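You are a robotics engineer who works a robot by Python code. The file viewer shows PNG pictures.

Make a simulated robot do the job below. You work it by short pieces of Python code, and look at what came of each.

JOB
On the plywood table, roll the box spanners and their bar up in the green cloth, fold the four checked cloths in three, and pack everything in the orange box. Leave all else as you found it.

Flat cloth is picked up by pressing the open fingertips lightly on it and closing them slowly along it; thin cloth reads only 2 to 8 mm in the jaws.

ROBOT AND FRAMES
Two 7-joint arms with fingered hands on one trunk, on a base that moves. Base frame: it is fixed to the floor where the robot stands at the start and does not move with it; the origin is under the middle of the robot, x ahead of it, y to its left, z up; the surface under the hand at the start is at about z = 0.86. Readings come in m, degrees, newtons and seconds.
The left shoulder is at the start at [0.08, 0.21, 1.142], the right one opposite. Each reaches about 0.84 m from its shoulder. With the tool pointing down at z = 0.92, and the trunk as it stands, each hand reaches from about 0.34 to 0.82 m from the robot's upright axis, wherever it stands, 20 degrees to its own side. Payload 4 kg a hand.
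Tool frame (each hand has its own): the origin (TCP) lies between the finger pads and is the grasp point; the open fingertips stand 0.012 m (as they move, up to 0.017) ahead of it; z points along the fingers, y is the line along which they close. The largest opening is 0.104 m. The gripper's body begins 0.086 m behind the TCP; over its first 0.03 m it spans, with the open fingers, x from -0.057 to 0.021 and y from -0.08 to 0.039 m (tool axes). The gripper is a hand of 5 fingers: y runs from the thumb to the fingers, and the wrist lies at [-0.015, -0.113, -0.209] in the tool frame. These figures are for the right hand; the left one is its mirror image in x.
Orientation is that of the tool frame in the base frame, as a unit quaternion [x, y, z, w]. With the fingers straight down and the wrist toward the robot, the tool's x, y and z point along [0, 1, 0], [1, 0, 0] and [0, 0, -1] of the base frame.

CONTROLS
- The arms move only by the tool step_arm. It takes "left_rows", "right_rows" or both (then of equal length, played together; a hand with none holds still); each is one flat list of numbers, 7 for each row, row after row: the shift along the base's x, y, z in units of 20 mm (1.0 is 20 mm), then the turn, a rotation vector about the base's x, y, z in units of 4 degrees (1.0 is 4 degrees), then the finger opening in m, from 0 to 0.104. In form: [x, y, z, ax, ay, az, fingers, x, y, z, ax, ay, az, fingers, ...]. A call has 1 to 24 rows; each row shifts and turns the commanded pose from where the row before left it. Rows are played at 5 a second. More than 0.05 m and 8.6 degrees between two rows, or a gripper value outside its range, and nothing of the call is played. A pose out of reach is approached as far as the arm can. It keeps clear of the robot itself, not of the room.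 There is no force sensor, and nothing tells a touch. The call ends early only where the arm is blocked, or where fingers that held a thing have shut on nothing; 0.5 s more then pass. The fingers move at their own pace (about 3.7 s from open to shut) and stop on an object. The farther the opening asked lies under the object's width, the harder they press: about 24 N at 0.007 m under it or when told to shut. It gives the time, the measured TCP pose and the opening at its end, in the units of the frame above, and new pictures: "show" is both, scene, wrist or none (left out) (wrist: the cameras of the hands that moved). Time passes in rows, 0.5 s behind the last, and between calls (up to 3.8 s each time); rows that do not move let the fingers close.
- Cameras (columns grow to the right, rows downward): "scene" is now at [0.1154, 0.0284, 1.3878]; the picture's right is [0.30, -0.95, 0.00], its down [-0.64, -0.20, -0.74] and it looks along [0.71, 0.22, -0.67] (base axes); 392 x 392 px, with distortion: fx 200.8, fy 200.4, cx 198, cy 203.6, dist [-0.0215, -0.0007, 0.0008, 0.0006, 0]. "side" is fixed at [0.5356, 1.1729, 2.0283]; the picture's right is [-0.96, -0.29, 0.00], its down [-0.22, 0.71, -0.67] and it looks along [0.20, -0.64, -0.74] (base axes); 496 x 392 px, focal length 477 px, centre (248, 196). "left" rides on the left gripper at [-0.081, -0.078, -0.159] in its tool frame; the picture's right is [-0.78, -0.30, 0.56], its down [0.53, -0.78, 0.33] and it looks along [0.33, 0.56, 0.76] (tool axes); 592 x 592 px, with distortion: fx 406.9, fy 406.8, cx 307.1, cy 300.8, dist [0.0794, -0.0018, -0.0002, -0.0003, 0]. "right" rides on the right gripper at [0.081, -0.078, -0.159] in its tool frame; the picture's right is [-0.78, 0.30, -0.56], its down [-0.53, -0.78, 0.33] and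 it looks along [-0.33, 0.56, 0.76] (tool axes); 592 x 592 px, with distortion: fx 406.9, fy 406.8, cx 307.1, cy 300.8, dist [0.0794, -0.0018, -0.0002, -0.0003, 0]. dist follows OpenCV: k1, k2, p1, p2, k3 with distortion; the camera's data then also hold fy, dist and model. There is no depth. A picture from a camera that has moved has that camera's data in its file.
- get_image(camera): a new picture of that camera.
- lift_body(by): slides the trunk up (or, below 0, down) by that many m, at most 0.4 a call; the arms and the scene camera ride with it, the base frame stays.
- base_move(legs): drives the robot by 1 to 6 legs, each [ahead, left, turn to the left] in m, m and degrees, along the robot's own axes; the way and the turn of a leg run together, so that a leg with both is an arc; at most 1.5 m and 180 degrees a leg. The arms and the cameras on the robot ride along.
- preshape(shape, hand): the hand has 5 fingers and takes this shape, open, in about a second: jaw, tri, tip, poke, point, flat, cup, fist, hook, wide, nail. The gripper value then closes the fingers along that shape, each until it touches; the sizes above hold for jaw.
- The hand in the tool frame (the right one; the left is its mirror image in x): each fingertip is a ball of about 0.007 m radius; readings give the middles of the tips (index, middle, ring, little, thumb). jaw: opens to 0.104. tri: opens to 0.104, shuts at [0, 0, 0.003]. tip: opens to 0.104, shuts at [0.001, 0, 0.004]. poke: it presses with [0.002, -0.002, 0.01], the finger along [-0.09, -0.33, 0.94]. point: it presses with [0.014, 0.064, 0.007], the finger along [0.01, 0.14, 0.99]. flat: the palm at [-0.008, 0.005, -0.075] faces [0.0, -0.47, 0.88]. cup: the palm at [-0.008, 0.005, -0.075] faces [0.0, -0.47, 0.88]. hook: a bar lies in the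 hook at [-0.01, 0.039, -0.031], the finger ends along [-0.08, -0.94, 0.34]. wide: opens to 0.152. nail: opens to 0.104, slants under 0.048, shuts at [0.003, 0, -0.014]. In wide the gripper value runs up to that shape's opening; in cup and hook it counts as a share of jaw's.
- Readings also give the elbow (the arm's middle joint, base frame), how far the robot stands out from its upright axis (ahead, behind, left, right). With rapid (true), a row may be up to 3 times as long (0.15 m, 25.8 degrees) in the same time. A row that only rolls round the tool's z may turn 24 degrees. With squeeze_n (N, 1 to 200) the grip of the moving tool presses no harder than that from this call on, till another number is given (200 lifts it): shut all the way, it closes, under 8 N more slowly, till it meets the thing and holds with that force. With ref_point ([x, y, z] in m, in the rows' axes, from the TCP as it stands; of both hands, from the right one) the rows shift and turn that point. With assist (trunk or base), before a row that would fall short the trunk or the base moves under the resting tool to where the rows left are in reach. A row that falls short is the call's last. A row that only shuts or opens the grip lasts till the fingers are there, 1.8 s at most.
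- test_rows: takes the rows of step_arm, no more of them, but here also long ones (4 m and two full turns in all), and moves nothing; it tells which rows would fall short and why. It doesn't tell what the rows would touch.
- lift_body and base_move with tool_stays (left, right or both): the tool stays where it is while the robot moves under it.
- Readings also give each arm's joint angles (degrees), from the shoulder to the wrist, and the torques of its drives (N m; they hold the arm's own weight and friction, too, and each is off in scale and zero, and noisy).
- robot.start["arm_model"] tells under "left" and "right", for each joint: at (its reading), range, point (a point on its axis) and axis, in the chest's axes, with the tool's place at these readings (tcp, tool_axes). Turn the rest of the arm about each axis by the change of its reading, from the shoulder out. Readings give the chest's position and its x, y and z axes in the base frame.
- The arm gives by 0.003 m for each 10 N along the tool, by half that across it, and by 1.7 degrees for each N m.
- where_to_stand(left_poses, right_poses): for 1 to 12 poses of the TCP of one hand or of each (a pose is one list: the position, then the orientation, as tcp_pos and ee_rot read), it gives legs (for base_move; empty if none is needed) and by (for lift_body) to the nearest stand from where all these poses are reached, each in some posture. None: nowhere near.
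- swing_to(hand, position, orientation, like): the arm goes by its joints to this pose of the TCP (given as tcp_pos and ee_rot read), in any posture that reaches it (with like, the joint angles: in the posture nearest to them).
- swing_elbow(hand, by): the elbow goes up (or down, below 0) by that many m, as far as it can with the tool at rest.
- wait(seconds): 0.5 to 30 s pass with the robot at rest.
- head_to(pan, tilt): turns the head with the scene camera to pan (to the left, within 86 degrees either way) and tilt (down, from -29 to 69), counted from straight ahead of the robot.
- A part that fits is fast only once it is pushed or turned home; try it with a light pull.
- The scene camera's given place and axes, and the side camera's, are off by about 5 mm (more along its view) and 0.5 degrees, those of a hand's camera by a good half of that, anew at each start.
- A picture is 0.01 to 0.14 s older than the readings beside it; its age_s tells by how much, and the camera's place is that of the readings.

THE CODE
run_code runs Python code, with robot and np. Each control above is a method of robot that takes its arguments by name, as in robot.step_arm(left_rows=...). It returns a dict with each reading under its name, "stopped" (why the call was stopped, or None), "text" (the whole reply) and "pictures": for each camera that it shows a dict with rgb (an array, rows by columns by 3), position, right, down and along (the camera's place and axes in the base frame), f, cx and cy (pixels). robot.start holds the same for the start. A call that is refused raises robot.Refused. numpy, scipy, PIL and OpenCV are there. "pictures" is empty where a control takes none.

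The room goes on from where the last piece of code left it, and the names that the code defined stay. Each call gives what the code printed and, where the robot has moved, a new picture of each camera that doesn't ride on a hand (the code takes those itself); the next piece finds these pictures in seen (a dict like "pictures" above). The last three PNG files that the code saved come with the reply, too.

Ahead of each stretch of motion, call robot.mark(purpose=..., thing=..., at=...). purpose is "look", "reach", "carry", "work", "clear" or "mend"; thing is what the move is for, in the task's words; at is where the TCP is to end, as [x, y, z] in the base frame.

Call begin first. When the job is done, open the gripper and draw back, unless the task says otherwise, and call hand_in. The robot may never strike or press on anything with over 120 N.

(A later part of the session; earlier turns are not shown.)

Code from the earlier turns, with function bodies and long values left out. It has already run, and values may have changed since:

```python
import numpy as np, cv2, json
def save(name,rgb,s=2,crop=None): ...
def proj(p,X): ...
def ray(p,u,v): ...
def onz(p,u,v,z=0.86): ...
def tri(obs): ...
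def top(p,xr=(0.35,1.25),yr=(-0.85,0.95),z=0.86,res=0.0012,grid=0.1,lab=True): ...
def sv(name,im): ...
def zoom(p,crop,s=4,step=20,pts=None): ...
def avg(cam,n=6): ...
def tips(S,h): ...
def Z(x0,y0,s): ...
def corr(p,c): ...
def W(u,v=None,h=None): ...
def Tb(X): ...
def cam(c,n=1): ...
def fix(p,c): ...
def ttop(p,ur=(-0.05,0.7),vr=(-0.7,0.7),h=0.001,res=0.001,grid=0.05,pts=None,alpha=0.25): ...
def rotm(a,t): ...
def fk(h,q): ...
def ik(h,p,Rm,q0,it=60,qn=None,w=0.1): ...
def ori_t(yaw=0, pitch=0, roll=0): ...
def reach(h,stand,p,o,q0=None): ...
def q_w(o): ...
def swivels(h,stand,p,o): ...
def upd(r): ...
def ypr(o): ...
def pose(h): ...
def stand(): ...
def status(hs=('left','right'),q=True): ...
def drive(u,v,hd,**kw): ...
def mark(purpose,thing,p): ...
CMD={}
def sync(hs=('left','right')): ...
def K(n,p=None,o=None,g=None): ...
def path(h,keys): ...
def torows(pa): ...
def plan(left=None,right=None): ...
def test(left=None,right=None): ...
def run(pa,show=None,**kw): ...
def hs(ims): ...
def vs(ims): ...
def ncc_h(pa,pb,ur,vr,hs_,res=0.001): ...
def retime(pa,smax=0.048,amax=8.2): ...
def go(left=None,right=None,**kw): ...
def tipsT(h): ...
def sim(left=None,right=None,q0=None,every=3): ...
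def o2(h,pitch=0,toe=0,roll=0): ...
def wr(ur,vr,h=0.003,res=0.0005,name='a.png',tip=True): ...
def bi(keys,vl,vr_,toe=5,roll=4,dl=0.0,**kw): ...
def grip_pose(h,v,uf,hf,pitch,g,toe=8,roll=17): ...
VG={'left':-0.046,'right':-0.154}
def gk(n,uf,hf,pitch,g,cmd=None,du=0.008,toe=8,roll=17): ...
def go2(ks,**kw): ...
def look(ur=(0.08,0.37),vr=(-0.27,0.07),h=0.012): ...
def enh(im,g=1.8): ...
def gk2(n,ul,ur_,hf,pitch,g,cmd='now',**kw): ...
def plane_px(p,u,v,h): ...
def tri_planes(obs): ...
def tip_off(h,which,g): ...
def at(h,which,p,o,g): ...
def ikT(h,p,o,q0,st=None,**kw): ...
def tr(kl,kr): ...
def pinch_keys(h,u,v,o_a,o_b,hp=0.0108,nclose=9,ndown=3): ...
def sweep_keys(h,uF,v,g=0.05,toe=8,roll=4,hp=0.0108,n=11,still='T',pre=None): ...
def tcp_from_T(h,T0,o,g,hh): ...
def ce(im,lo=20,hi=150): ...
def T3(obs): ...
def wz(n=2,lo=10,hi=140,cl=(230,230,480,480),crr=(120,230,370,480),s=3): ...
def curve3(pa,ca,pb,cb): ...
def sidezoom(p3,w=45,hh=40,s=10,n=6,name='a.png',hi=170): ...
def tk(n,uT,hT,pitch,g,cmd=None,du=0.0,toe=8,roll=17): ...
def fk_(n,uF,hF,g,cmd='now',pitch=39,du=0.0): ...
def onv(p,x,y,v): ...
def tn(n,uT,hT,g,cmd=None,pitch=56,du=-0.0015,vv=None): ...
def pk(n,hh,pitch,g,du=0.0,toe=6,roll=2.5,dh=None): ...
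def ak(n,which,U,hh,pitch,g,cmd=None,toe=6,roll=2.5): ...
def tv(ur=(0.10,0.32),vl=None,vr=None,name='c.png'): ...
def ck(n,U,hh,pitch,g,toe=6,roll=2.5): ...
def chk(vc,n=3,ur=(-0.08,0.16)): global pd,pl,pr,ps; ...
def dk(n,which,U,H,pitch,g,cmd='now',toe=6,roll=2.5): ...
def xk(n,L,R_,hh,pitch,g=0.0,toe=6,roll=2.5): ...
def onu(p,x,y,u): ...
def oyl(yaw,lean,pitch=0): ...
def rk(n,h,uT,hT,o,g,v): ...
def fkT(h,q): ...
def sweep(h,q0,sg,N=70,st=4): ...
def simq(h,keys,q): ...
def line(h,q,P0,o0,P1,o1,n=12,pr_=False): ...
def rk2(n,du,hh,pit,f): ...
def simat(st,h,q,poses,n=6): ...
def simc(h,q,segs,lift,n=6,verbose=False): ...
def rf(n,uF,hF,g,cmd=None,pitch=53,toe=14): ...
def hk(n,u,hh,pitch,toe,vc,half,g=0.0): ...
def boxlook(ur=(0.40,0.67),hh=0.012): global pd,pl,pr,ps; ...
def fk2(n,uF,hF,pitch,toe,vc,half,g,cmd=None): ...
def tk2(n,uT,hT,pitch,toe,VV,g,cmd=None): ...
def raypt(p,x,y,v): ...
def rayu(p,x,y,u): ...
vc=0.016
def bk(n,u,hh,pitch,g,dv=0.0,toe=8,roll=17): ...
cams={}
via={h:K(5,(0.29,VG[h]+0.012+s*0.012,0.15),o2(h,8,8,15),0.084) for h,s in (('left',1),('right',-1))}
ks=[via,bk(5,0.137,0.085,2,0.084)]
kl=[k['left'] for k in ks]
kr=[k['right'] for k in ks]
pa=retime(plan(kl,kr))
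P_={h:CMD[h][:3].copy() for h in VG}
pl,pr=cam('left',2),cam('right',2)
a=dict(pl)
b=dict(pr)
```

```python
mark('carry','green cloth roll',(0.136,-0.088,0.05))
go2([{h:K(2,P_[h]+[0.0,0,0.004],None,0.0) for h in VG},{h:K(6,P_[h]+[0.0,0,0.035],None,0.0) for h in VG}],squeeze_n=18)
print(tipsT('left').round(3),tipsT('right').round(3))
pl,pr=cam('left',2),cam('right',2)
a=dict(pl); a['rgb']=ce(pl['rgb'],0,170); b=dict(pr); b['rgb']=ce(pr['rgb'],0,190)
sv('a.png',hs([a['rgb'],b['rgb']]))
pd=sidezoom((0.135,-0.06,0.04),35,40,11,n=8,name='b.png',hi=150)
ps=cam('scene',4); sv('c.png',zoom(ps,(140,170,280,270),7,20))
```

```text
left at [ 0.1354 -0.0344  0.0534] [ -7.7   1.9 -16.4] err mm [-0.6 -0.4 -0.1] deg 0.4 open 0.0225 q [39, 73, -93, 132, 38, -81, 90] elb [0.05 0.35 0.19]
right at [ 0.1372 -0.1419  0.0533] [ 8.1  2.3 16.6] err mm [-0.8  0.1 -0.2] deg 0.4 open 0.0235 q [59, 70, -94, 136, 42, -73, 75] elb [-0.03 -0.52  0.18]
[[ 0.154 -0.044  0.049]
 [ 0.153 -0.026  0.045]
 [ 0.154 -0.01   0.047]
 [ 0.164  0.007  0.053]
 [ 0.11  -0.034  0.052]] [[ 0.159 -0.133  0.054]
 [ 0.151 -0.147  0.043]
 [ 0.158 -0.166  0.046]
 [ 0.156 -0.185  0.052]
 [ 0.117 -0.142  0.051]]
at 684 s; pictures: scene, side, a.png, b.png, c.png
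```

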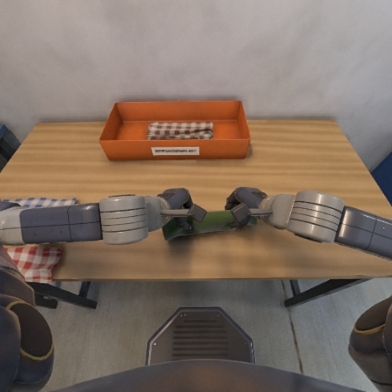

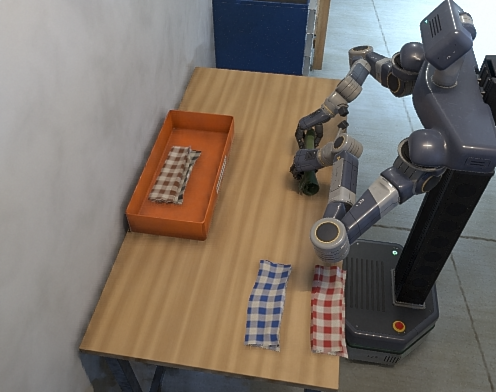

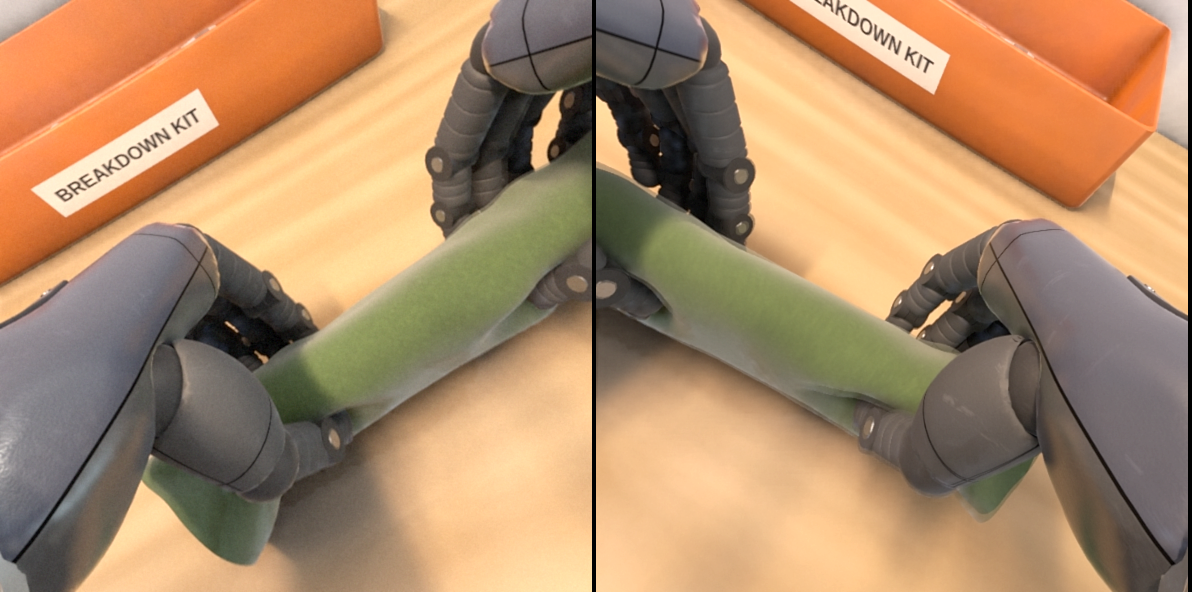

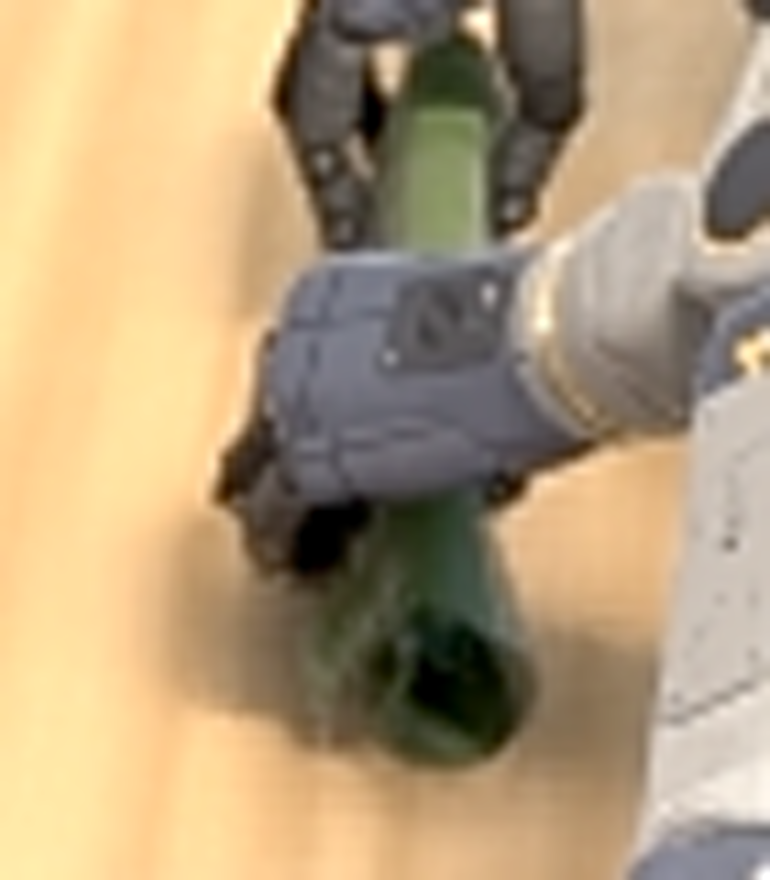

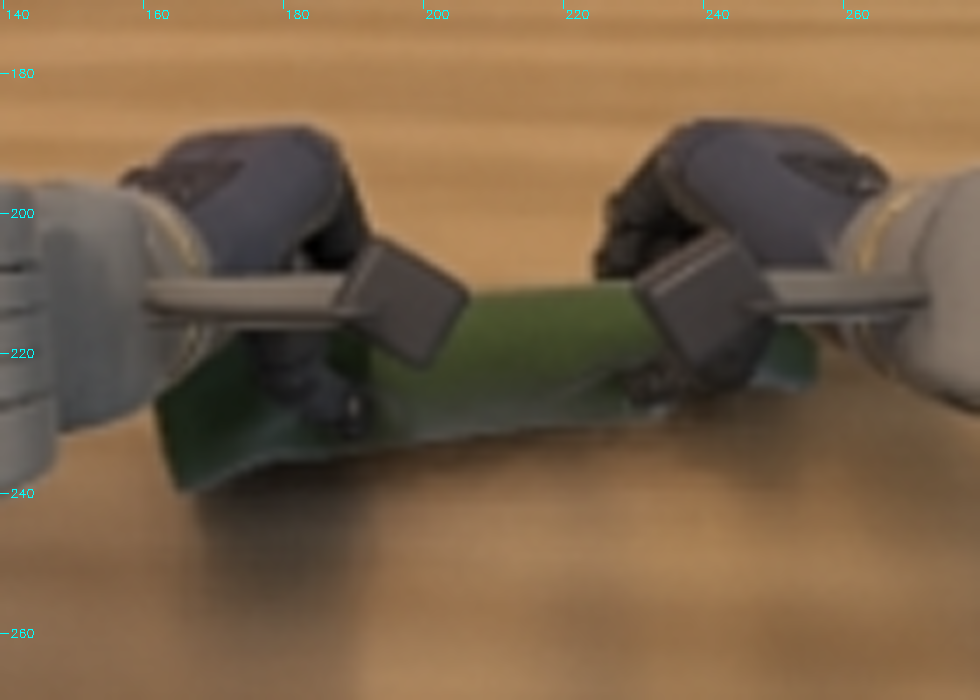

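```python
pd=cam('side',12); ps=cam('scene',8); pl,pr=cam('left',3),cam('right',3)
d=dict(pd); d['rgb']=ce(pd['rgb'],0,110); sv('a.png',zoom(d,(285,160,335,205),18,5))
a=dict(pl); a['rgb']=ce(pl['rgb'],0,150); b=dict(pr); b['rgb']=ce(pr['rgb'],0,170)
sv('b.png',hs([zoom(a,(130,200,592,592),1.6,50),zoom(b,(0,150,462,560),1.6,50)]))
for n_,p in (('L',(0.13,0.04,0.0)),('L',(0.13,0.04,0.02)),('L',(0.13,0.04,0.07))): print(p,proj(pd,W(np.array(p))).round(1))
print(T3([(pl,249,565),(ps,165,239.5)]),T3([(pr,386,521),(ps,255,225)]))
```

```text
(0.13, 0.04, 0.0) [303.8 196.5]
(0.13, 0.04, 0.02) [304.3 192.4]
(0.13, 0.04, 0.07) [305.7 181.8]
(array([0.0871, 0.0303, 0.0281]), array([0.0001, 0.0001])) (array([ 0.0938, -0.1884,  0.0888]), array([0.0012, 0.0012]))
at 684 s; pictures: a.png, b.png
```

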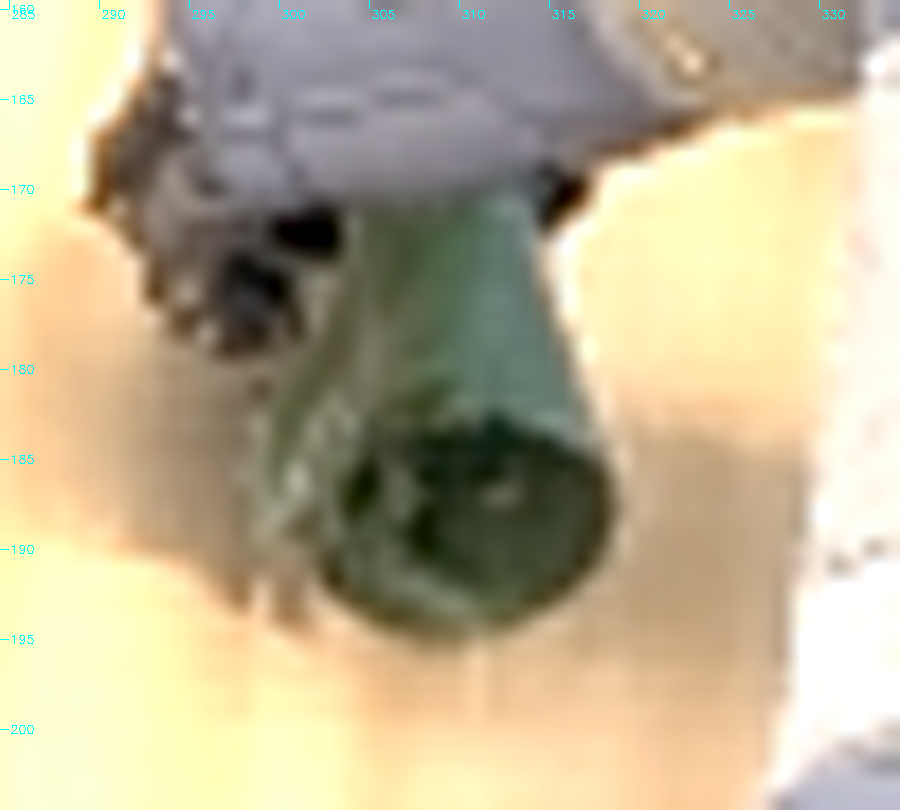

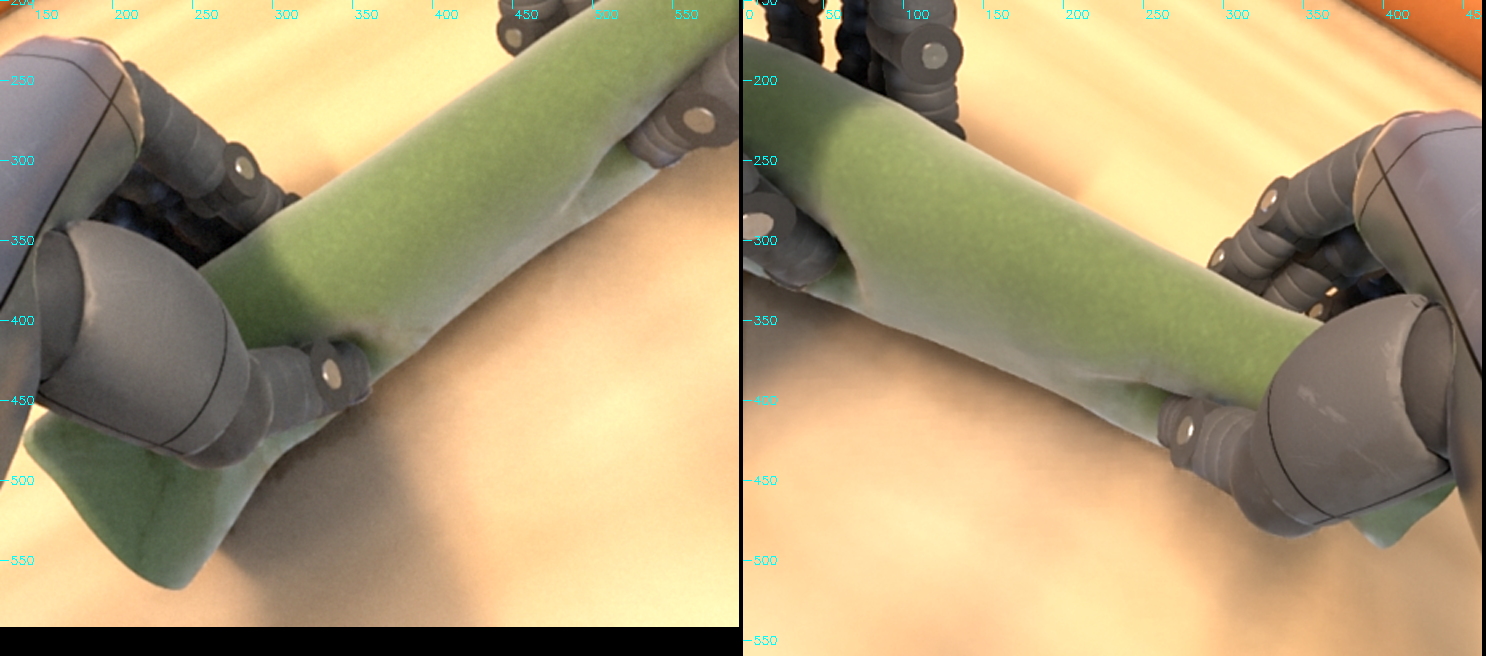

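```python
d=dict(pd); d['rgb']=ce(pd['rgb'],0,130); sv('a.png',zoom(d,(285,115,335,170),16,5))
for v in (-0.21,-0.20,-0.19): print(v,[onv(pd,311,y,v).round(3).tolist() for y in (128,131,134)])
for v in (0.04,0.03): print(v,onv(pd,311,183.5,v),onv(pd,309,195,v),onv(pd,318.5,188,v))
e=dict(ps); e['rgb']=ce(ps['rgb'],0,150); sv('b.png',zoom(e,(150,195,270,250),9,10))
print([rayu(ps,x,y,u).tolist() for x,y,u in ((165,239.5,0.09),(255.5,224,0.10),(255.5,224,0.12),(162,226,0.115))])
```

```text
-0.21 [[0.131, -0.21, 0.084], [0.13, -0.21, 0.07], [0.129, -0.21, 0.057]]
-0.2 [[0.132, -0.2, 0.092], [0.13, -0.2, 0.079], [0.129, -0.2, 0.065]]
-0.19 [[0.132, -0.19, 0.1], [0.13, -0.19, 0.087], [0.129, -0.19, 0.074]]
0.04 [0.1124 0.04   0.065 ] [0.1138 0.04   0.0101] [0.0869 0.04   0.0481]
0.03 [0.1122 0.03   0.0546] [ 0.1135  0.03   -0.0007] [0.0864 0.03   0.0376]
[[0.09, 0.0315, 0.0217], [0.1, -0.1927, 0.0838], [0.12, -0.2047, 0.0466], [0.115, 0.0373, 0.0498]]
at 684 s; pictures: a.png, b.png
```

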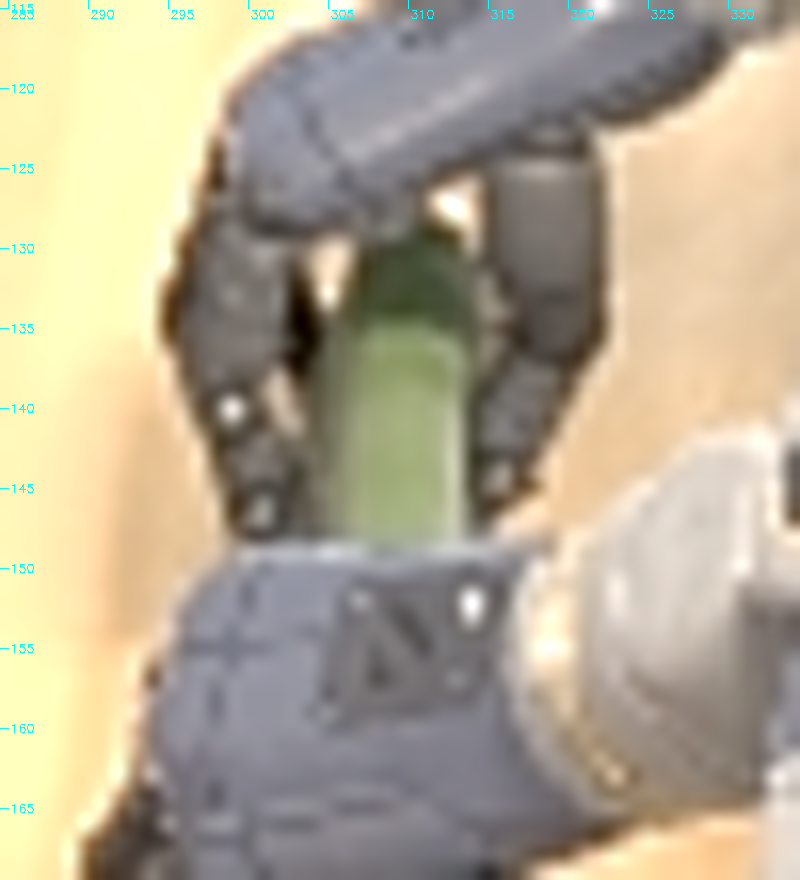

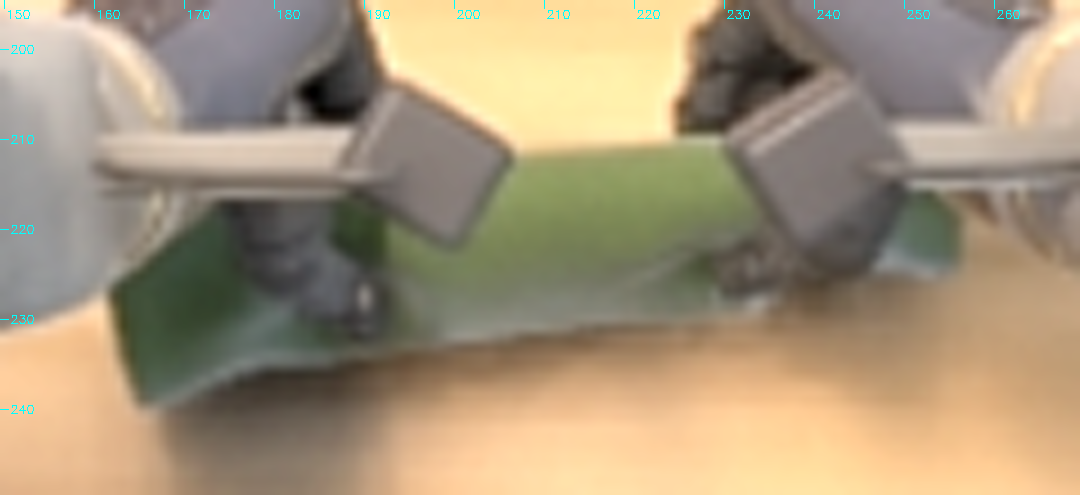

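```python
def ck3(n,u,hh,dv,pitch=2,dl=0.010,g=0.0):
    return {h:K(n,(u+(0.002 if h=='left' else 0.0),VG[h]+dv,hh+(dl if h=='left' else 0)),o2(h,pitch,8,17),g) for h in VG}
mark('carry','green cloth roll',(0.478,-0.03,0.05))
go2([ck3(4,0.17,0.10,0.006),ck3(6,0.30,0.165,0.03)])
pl,pr=cam('left',2),cam('right',2)
a=dict(pl); a['rgb']=ce(pl['rgb'],0,170); b=dict(pr); b['rgb']=ce(pr['rgb'],0,190)
sv('a.png',hs([a['rgb'],b['rgb']]))
pd=sidezoom((0.30,-0.04,0.15),35,45,11,n=8,name='b.png',hi=150)
ps=cam('scene',4); sv('c.png',zoom(ps,(130,90,270,200),7,20))
```

```text
left at [ 0.3026 -0.0039  0.1755] [ -7.8   1.9 -16.5] err mm [0.6 0.1 0.5] deg 0.3 open 0.0015 q [36, 87, -69, 98, 67, -76, 58] elb [0.08 0.34 0.26]
right at [ 0.3001 -0.1121  0.1652] [ 8.2  2.2 16.8] err mm [ 0.1 -0.1  0.2] deg 0.3 open 0.0105 q [37, 87, -71, 100, 67, -74, 59] elb [ 0.07 -0.46  0.26]
at 687 s; pictures: scene, side, a.png, b.png, c.png
```

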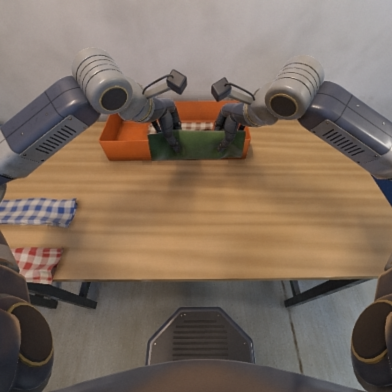

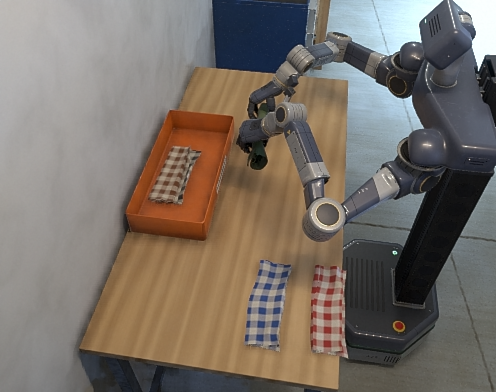

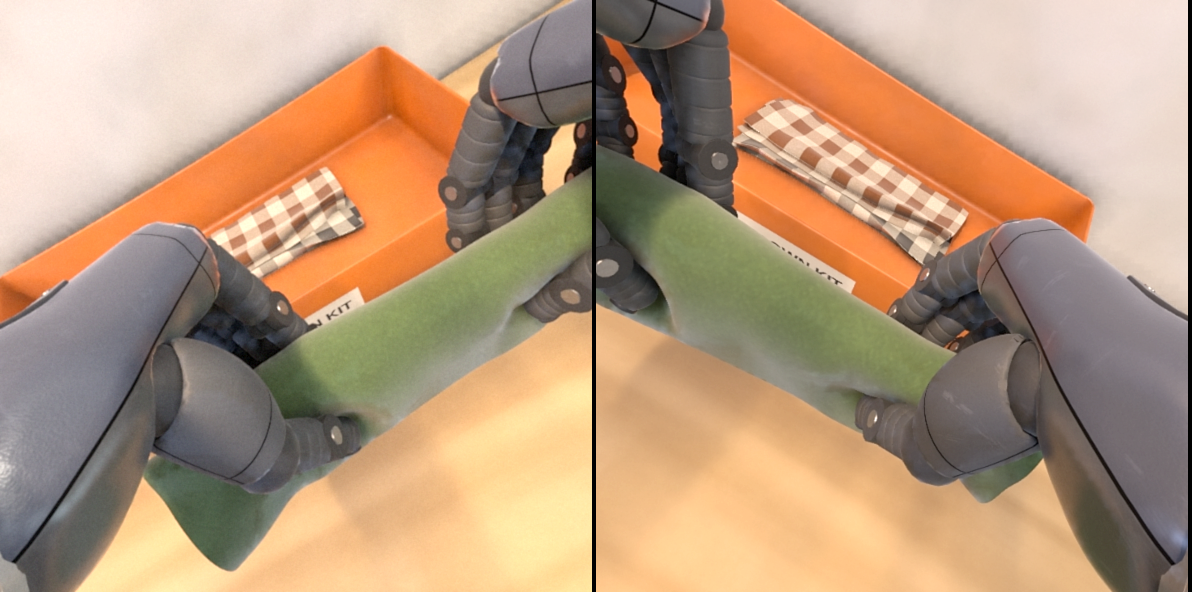

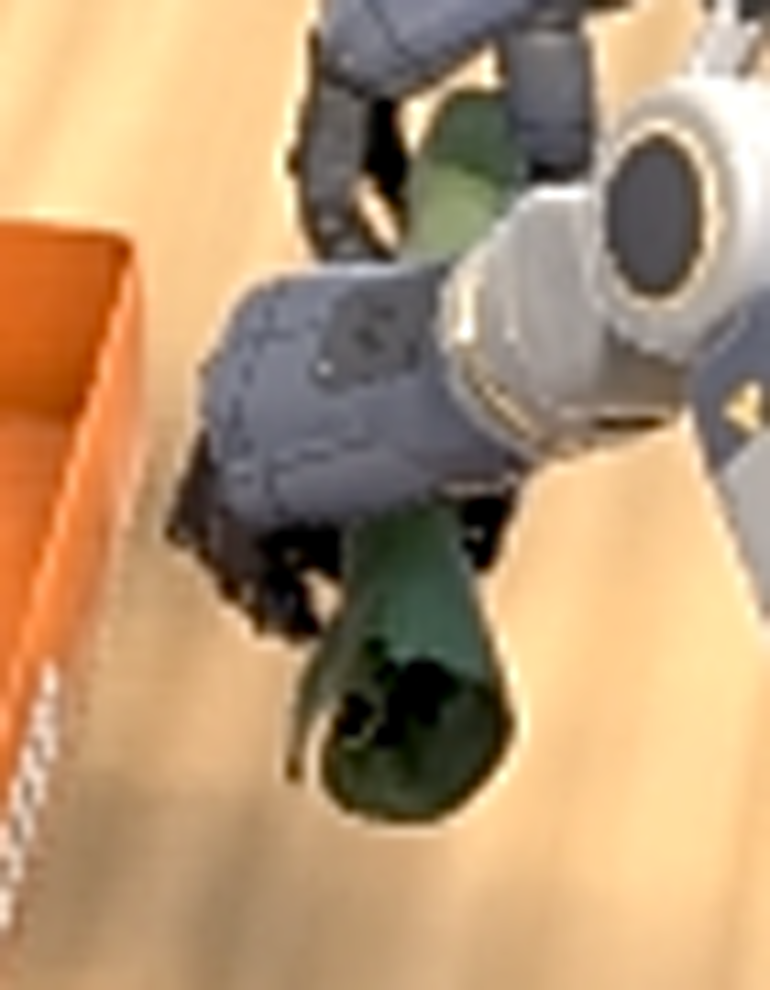

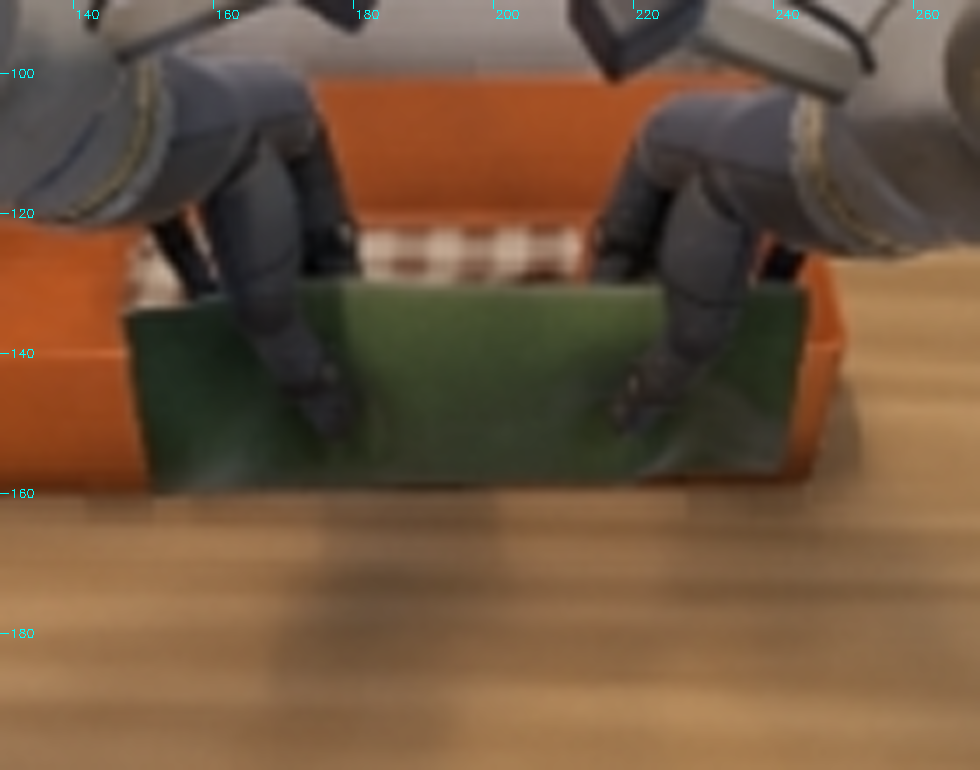

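```python
print([rayu(ps,200,159,u).tolist() for u in (0.28,0.29)],onv(pd,258.5,170,0.07))
print(tipsT('left').round(3),tipsT('right').round(3))
dvb=0.075
ks=[ck3(5,0.44,0.168,0.068),ck3(3,0.472,0.135,dvb),ck3(5,0.472,0.058,dvb,dl=0.008)]
kl=[k['left'] for k in ks]; kr=[k['right'] for k in ks]
t=tr(kl,kr); print(t)
if 'every row' in t[1]:
    go(kl,kr)
    pl,pr=cam('left',2),cam('right',2)
    a=dict(pl); a['rgb']=ce(pl['rgb'],0,200); b=dict(pr); b['rgb']=ce(pr['rgb'],0,200)
    sv('a.png',hs([a['rgb'],b['rgb']]))
    pd=sidezoom((0.48,0.03,0.05),38,42,11,n=8,name='b.png',hi=150)
```

```text
[[0.28, -0.0621, 0.1267], [0.29, -0.0623, 0.1173]] [0.2777 0.07   0.1301]
[[ 0.309 -0.014  0.173]
 [ 0.308  0.004  0.167]
 [ 0.322  0.02   0.169]
 [ 0.317  0.04   0.175]
 [ 0.274 -0.005  0.172]] [[ 0.314 -0.103  0.165]
 [ 0.31  -0.116  0.155]
 [ 0.315 -0.136  0.159]
 [ 0.311 -0.155  0.165]
 [ 0.283 -0.112  0.162]]
(13, 'every row is in reach')
left at [0.4742 0.0414 0.0664] [ -7.7   1.9 -16.5] err mm [0.2 0.4 0.4] deg 0.4 open 0.0003 q [23, 78, -71, 54, 69, -56, 25] elb [0.11 0.28 0.21]
right at [ 0.4721 -0.0667  0.0579] [ 8.2  2.2 16.6] err mm [ 0.1  0.3 -0.1] deg 0.3 open 0.0105 q [12, 80, -75, 50, 65, -53, 35] elb [ 0.13 -0.35  0.22]
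at 691 s; pictures: scene, side, a.png, b.png
```

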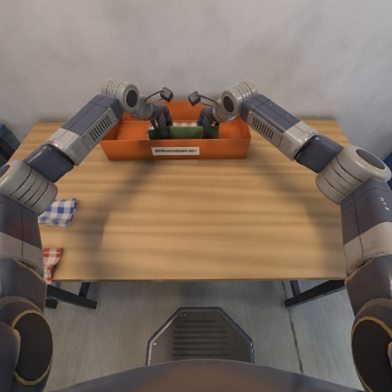

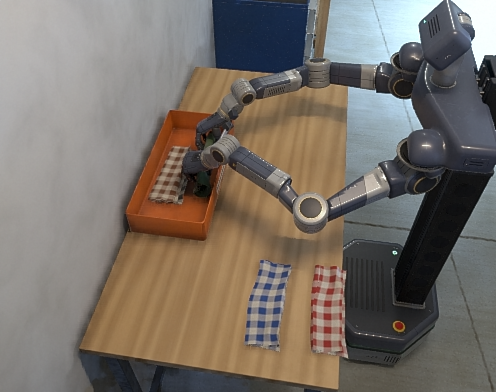

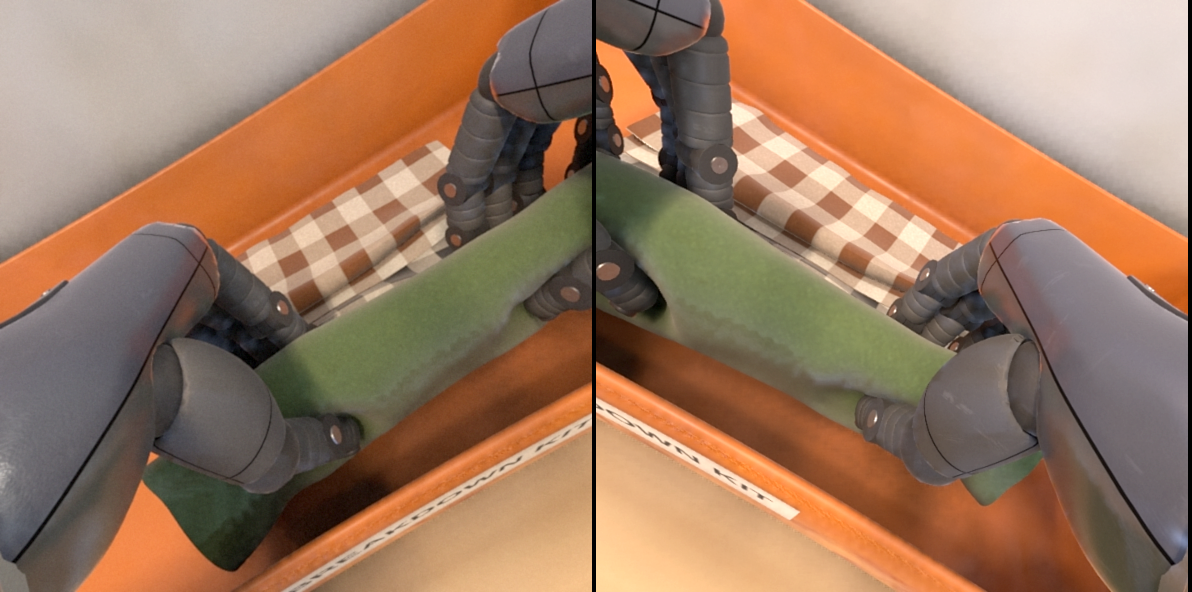

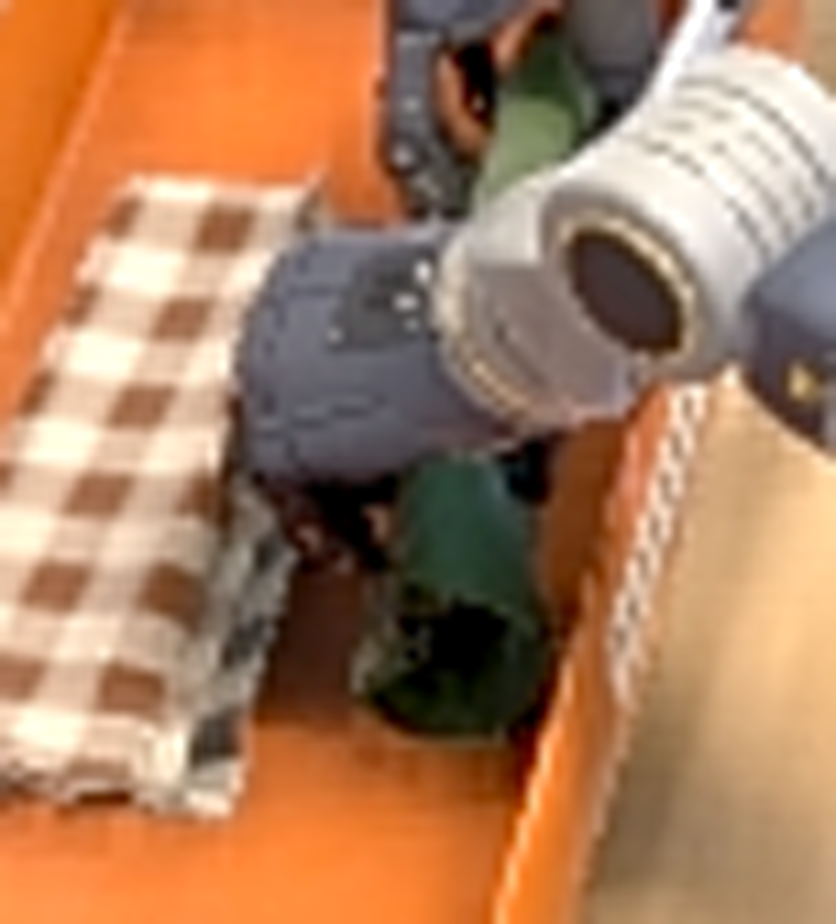

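```python
ks=[ck3(3,0.477,0.049,dvb,dl=0.007),ck3(2,0.486,0.045,dvb,dl=0.005,g=0.0),ck3(5,0.491,0.036,dvb,dl=0.002,g=(0.034,)),ck3(4,0.491,0.034,dvb,dl=0.0,g=(0.056,))]
for h in VG: CMD[h][6]=0.0
ks[2]['right']=K(5,ks[2]['right'][1],ks[2]['right'][2],0.036); ks[2]['left']=K(5,ks[2]['left'][1],ks[2]['left'][2],0.034)
go2(ks)
print(tipsT('left').round(3),tipsT('right').round(3))
pl,pr=cam('left',2),cam('right',2)
a=dict(pl); a['rgb']=ce(pl['rgb'],0,200); b=dict(pr); b['rgb']=ce(pr['rgb'],0,200)
sv('a.png',hs([a['rgb'],b['rgb']]))
pd=sidezoom((0.48,0.03,0.05),38,42,11,n=8,name='b.png',hi=150)
```

```text
left at [0.4934 0.0406 0.0363] [ -7.9   2.1 -16.5] err mm [ 0.4 -0.4  2.3] deg 0.2 open 0.0423 q [19, 76, -70, 46, 70, -52, 19] elb [0.11 0.26 0.2 ]
right at [ 0.4906 -0.0667  0.0342] [ 8.1  2.1 16.5] err mm [-0.4  0.3  0.2] deg 0.2 open 0.0563 q [8, 78, -73, 42, 67, -50, 30] elb [ 0.13 -0.33  0.21]
[[0.518 0.03  0.035]
 [0.524 0.046 0.03 ]
 [0.521 0.063 0.03 ]
 [0.524 0.082 0.037]
 [0.467 0.043 0.033]] [[ 0.525 -0.056  0.033]
 [ 0.527 -0.071  0.028]
 [ 0.529 -0.088  0.028]
 [ 0.534 -0.105  0.035]
 [ 0.455 -0.071  0.03 ]]
at 695 s; pictures: scene, side, a.png, b.png
```

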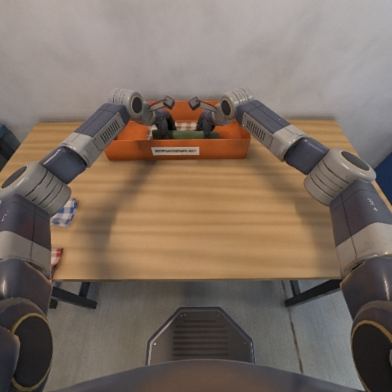

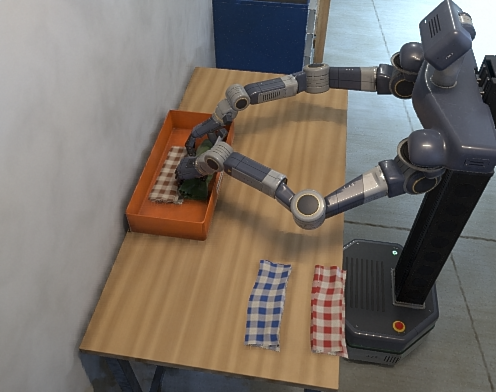

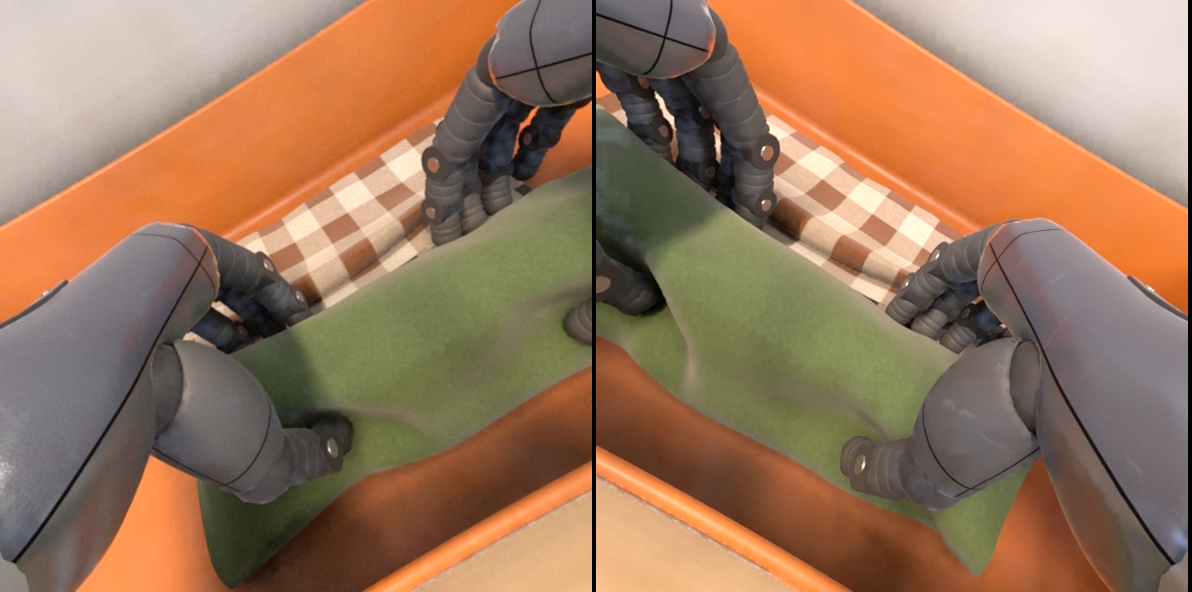

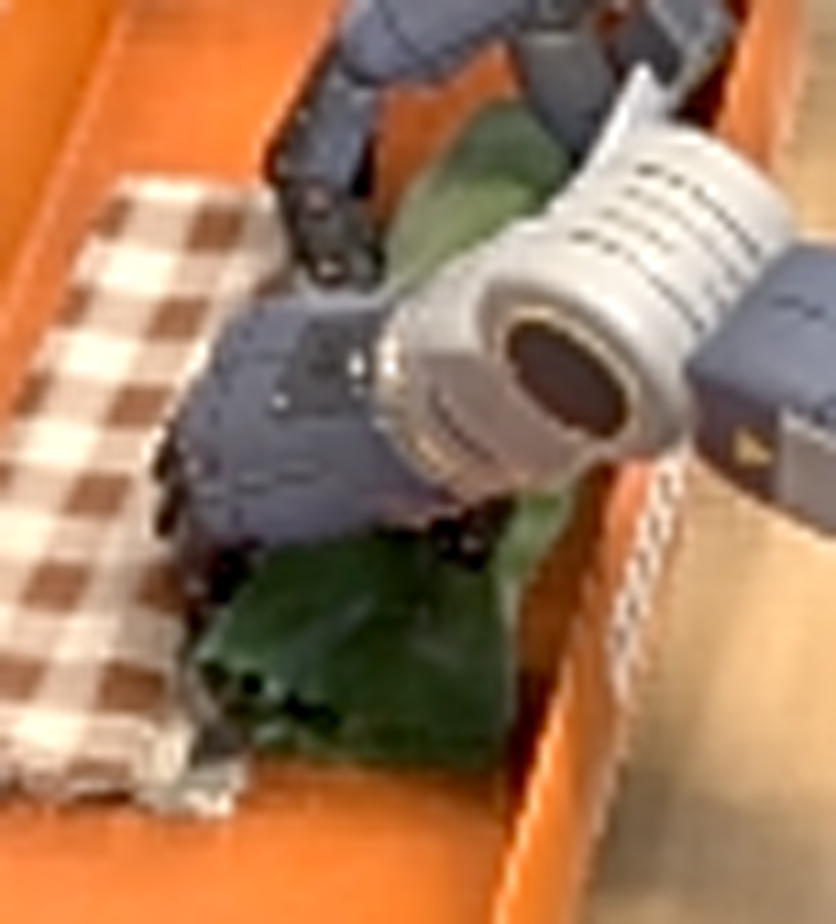

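```python
mark('clear','green cloth roll',(0.49,-0.013,0.14))
via={h:K(4,(0.492,VG[h]+dvb+s*0.012,0.135),o2(h,8,8,15),0.06) for h,s in (('left',1),('right',-1))}
go2([ck3(3,0.495,0.06,dvb,dl=0.0,g=0.06),via])
pl,pr=cam('left',2),cam('right',2)
a=dict(pl); a['rgb']=ce(pl['rgb'],0,200); b=dict(pr); b['rgb']=ce(pr['rgb'],0,200)
sv('a.png',hs([a['rgb'],b['rgb']]))
pd=sidezoom((0.50,0.03,0.05),42,46,10,n=8,name='b.png',hi=150)
sv('c.png',hs([ttop(a,(0.41,0.66),(-0.15,0.17),0.025,0.0006,0.05,alpha=0.2),ttop(b,(0.41,0.66),(-0.17,0.15),0.025,0.0006,0.05,alpha=0.2)]))
```

```text
left at [0.4916 0.053  0.1347] [ -8.    7.7 -13.8] err mm [-0.4 -0.  -0.3] deg 0.2 open 0.0578 q [24, 84, -69, 55, 69, -57, 24] elb [0.11 0.29 0.24]
right at [ 0.4914 -0.0791  0.1354] [ 8.   7.9 14. ] err mm [-0.6 -0.1  0.4] deg 0.2 open 0.0595 q [13, 87, -72, 51, 65, -56, 34] elb [ 0.13 -0.35  0.26]
at 698 s; pictures: scene, side, a.png, b.png, c.png
```

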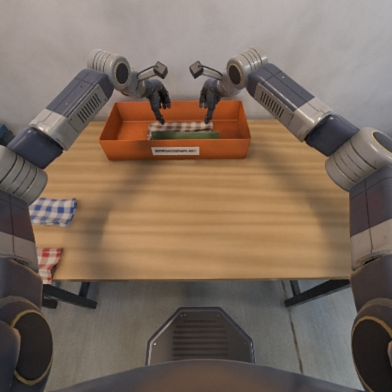

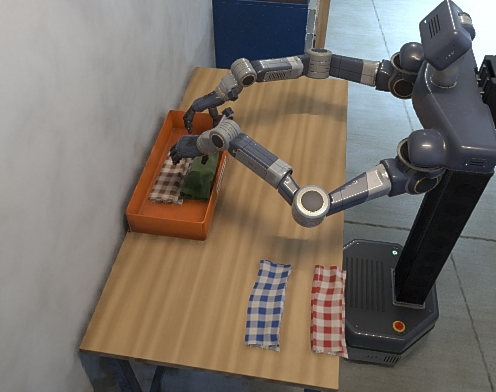

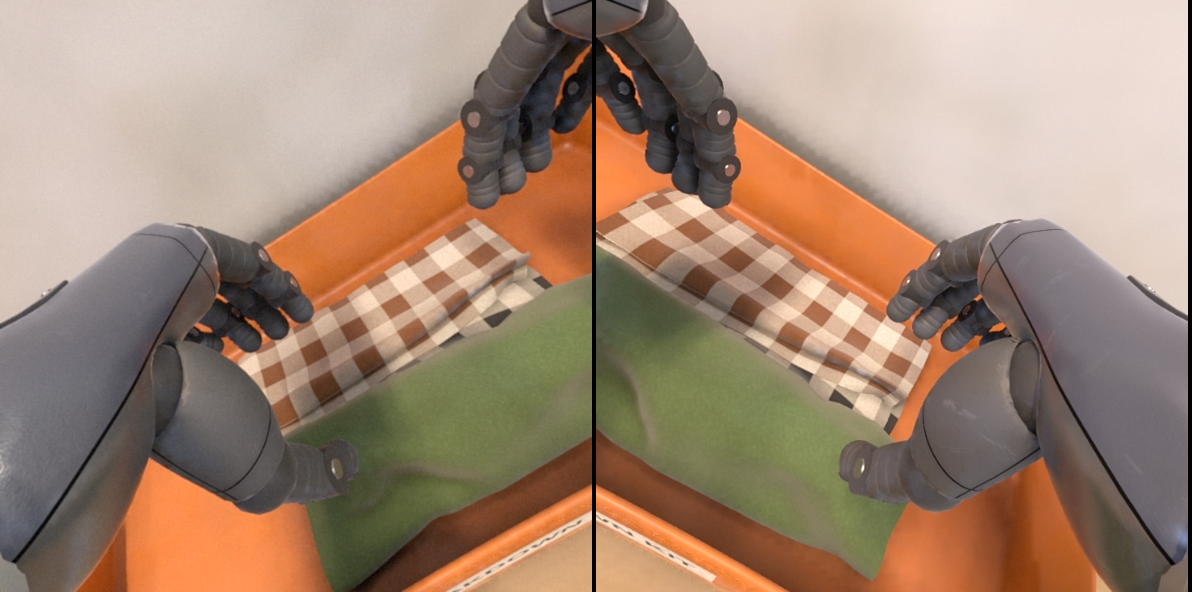

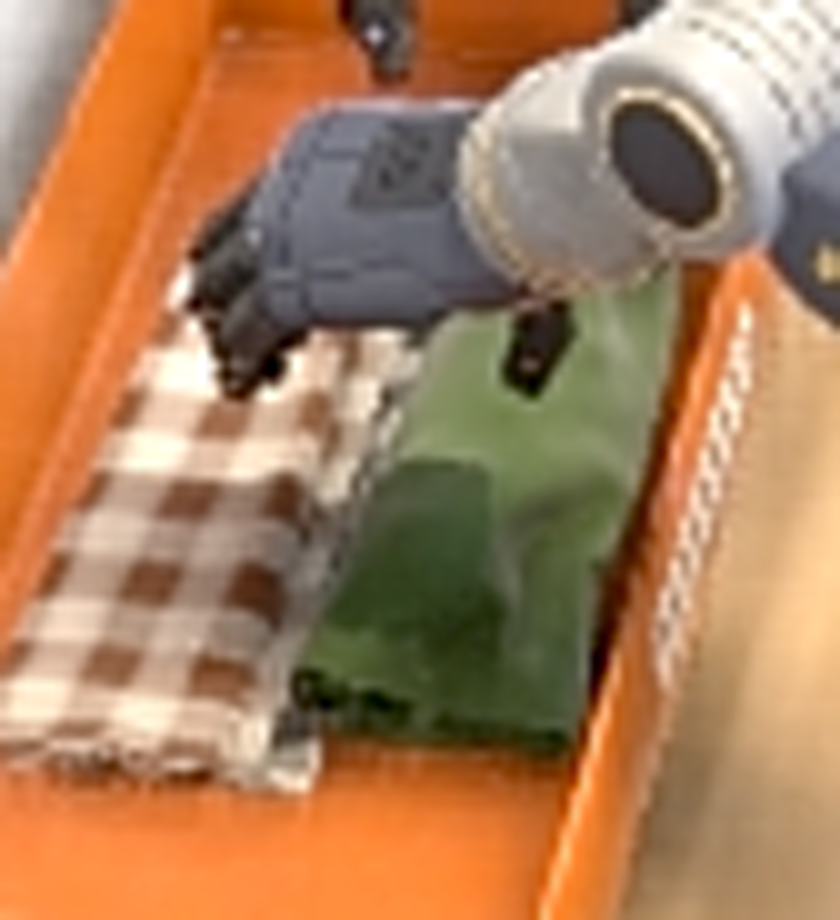

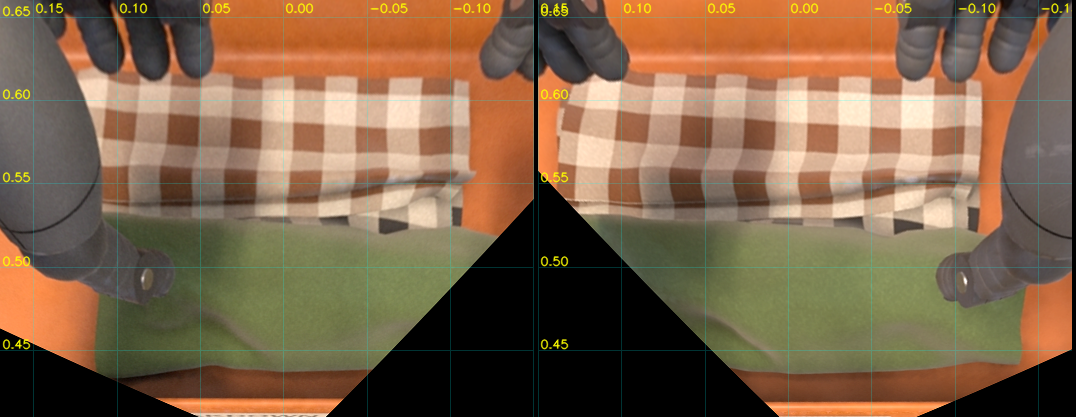

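```python
mark('reach','red checked cloth',(0.0,0.4375,0.06))
r=drive(-0.535,0.436,0.0); sync()
for h in CMD: CMD[h][6]=0.06
status(q=False)
VT2={'left':0.545,'right':0.330}
ks=[tk2(8,-0.03,0.034,33,12,VT2,0.066)]
kl=[k['left'] for k in ks]; kr=[k['right'] for k in ks]
pa=retime(plan(kl,kr))
for h,s in (('left',-1),('right',1)): cams[h]=np.array([x[:3]+ori_t(*x[3:6]).apply([s*0.081,-0.078,-0.159]) for x in pa[h]])
print((cams['left']-cams['right'])[:,1].round(3))
go(kl,kr)
pl,pr=cam('left',2),cam('right',2); ps=cam('scene',4)
sv('a.png',hs([pl['rgb'],pr['rgb']]))
sv('c.png',hs([ttop(pl,(-0.04,0.13),(0.40,0.60),0.002,0.0003,0.02,alpha=0.2),ttop(pr,(-0.04,0.13),(0.28,0.48),0.002,0.0003,0.02,alpha=0.2)]))
sv('b.png',ttop(ps,(-0.04,0.28),(0.27,0.61),0.003,0.0005,0.02,alpha=0.2))
```

```text
left [0.1931 0.5425 0.1351] [ -8.    7.7 -13.8] open 0.0578 elb [-0.19  0.78  0.24] 
right [0.1932 0.4099 0.1358] [ 8.   7.9 13.8] open 0.0595 elb [-0.17  0.14  0.26] 
t 701.6 stand [-0.535  0.434  0.1   -0.003] stopped None
[0.08  0.081 0.084 0.088 0.092 0.097 0.101 0.104 0.106]
left at [0.0013 0.5389 0.0585] [-12.1  33.    0.1] err mm [0.  0.6 0.2] deg 0.1 open 0.0638 q [58, 53, -96, 118, -2, -56, 59] elb [-0.34  0.85  0.1 ]
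right at [0.0005 0.3355 0.058 ] [11.8 33.   0.2] err mm [-0.7 -1.1 -0.3] deg 0.2 open 0.066 q [53, 60, -100, 117, -3, -58, 69] elb [-0.31  0.    0.13]
at 704 s; pictures: scene, side, a.png, c.png, b.png
```

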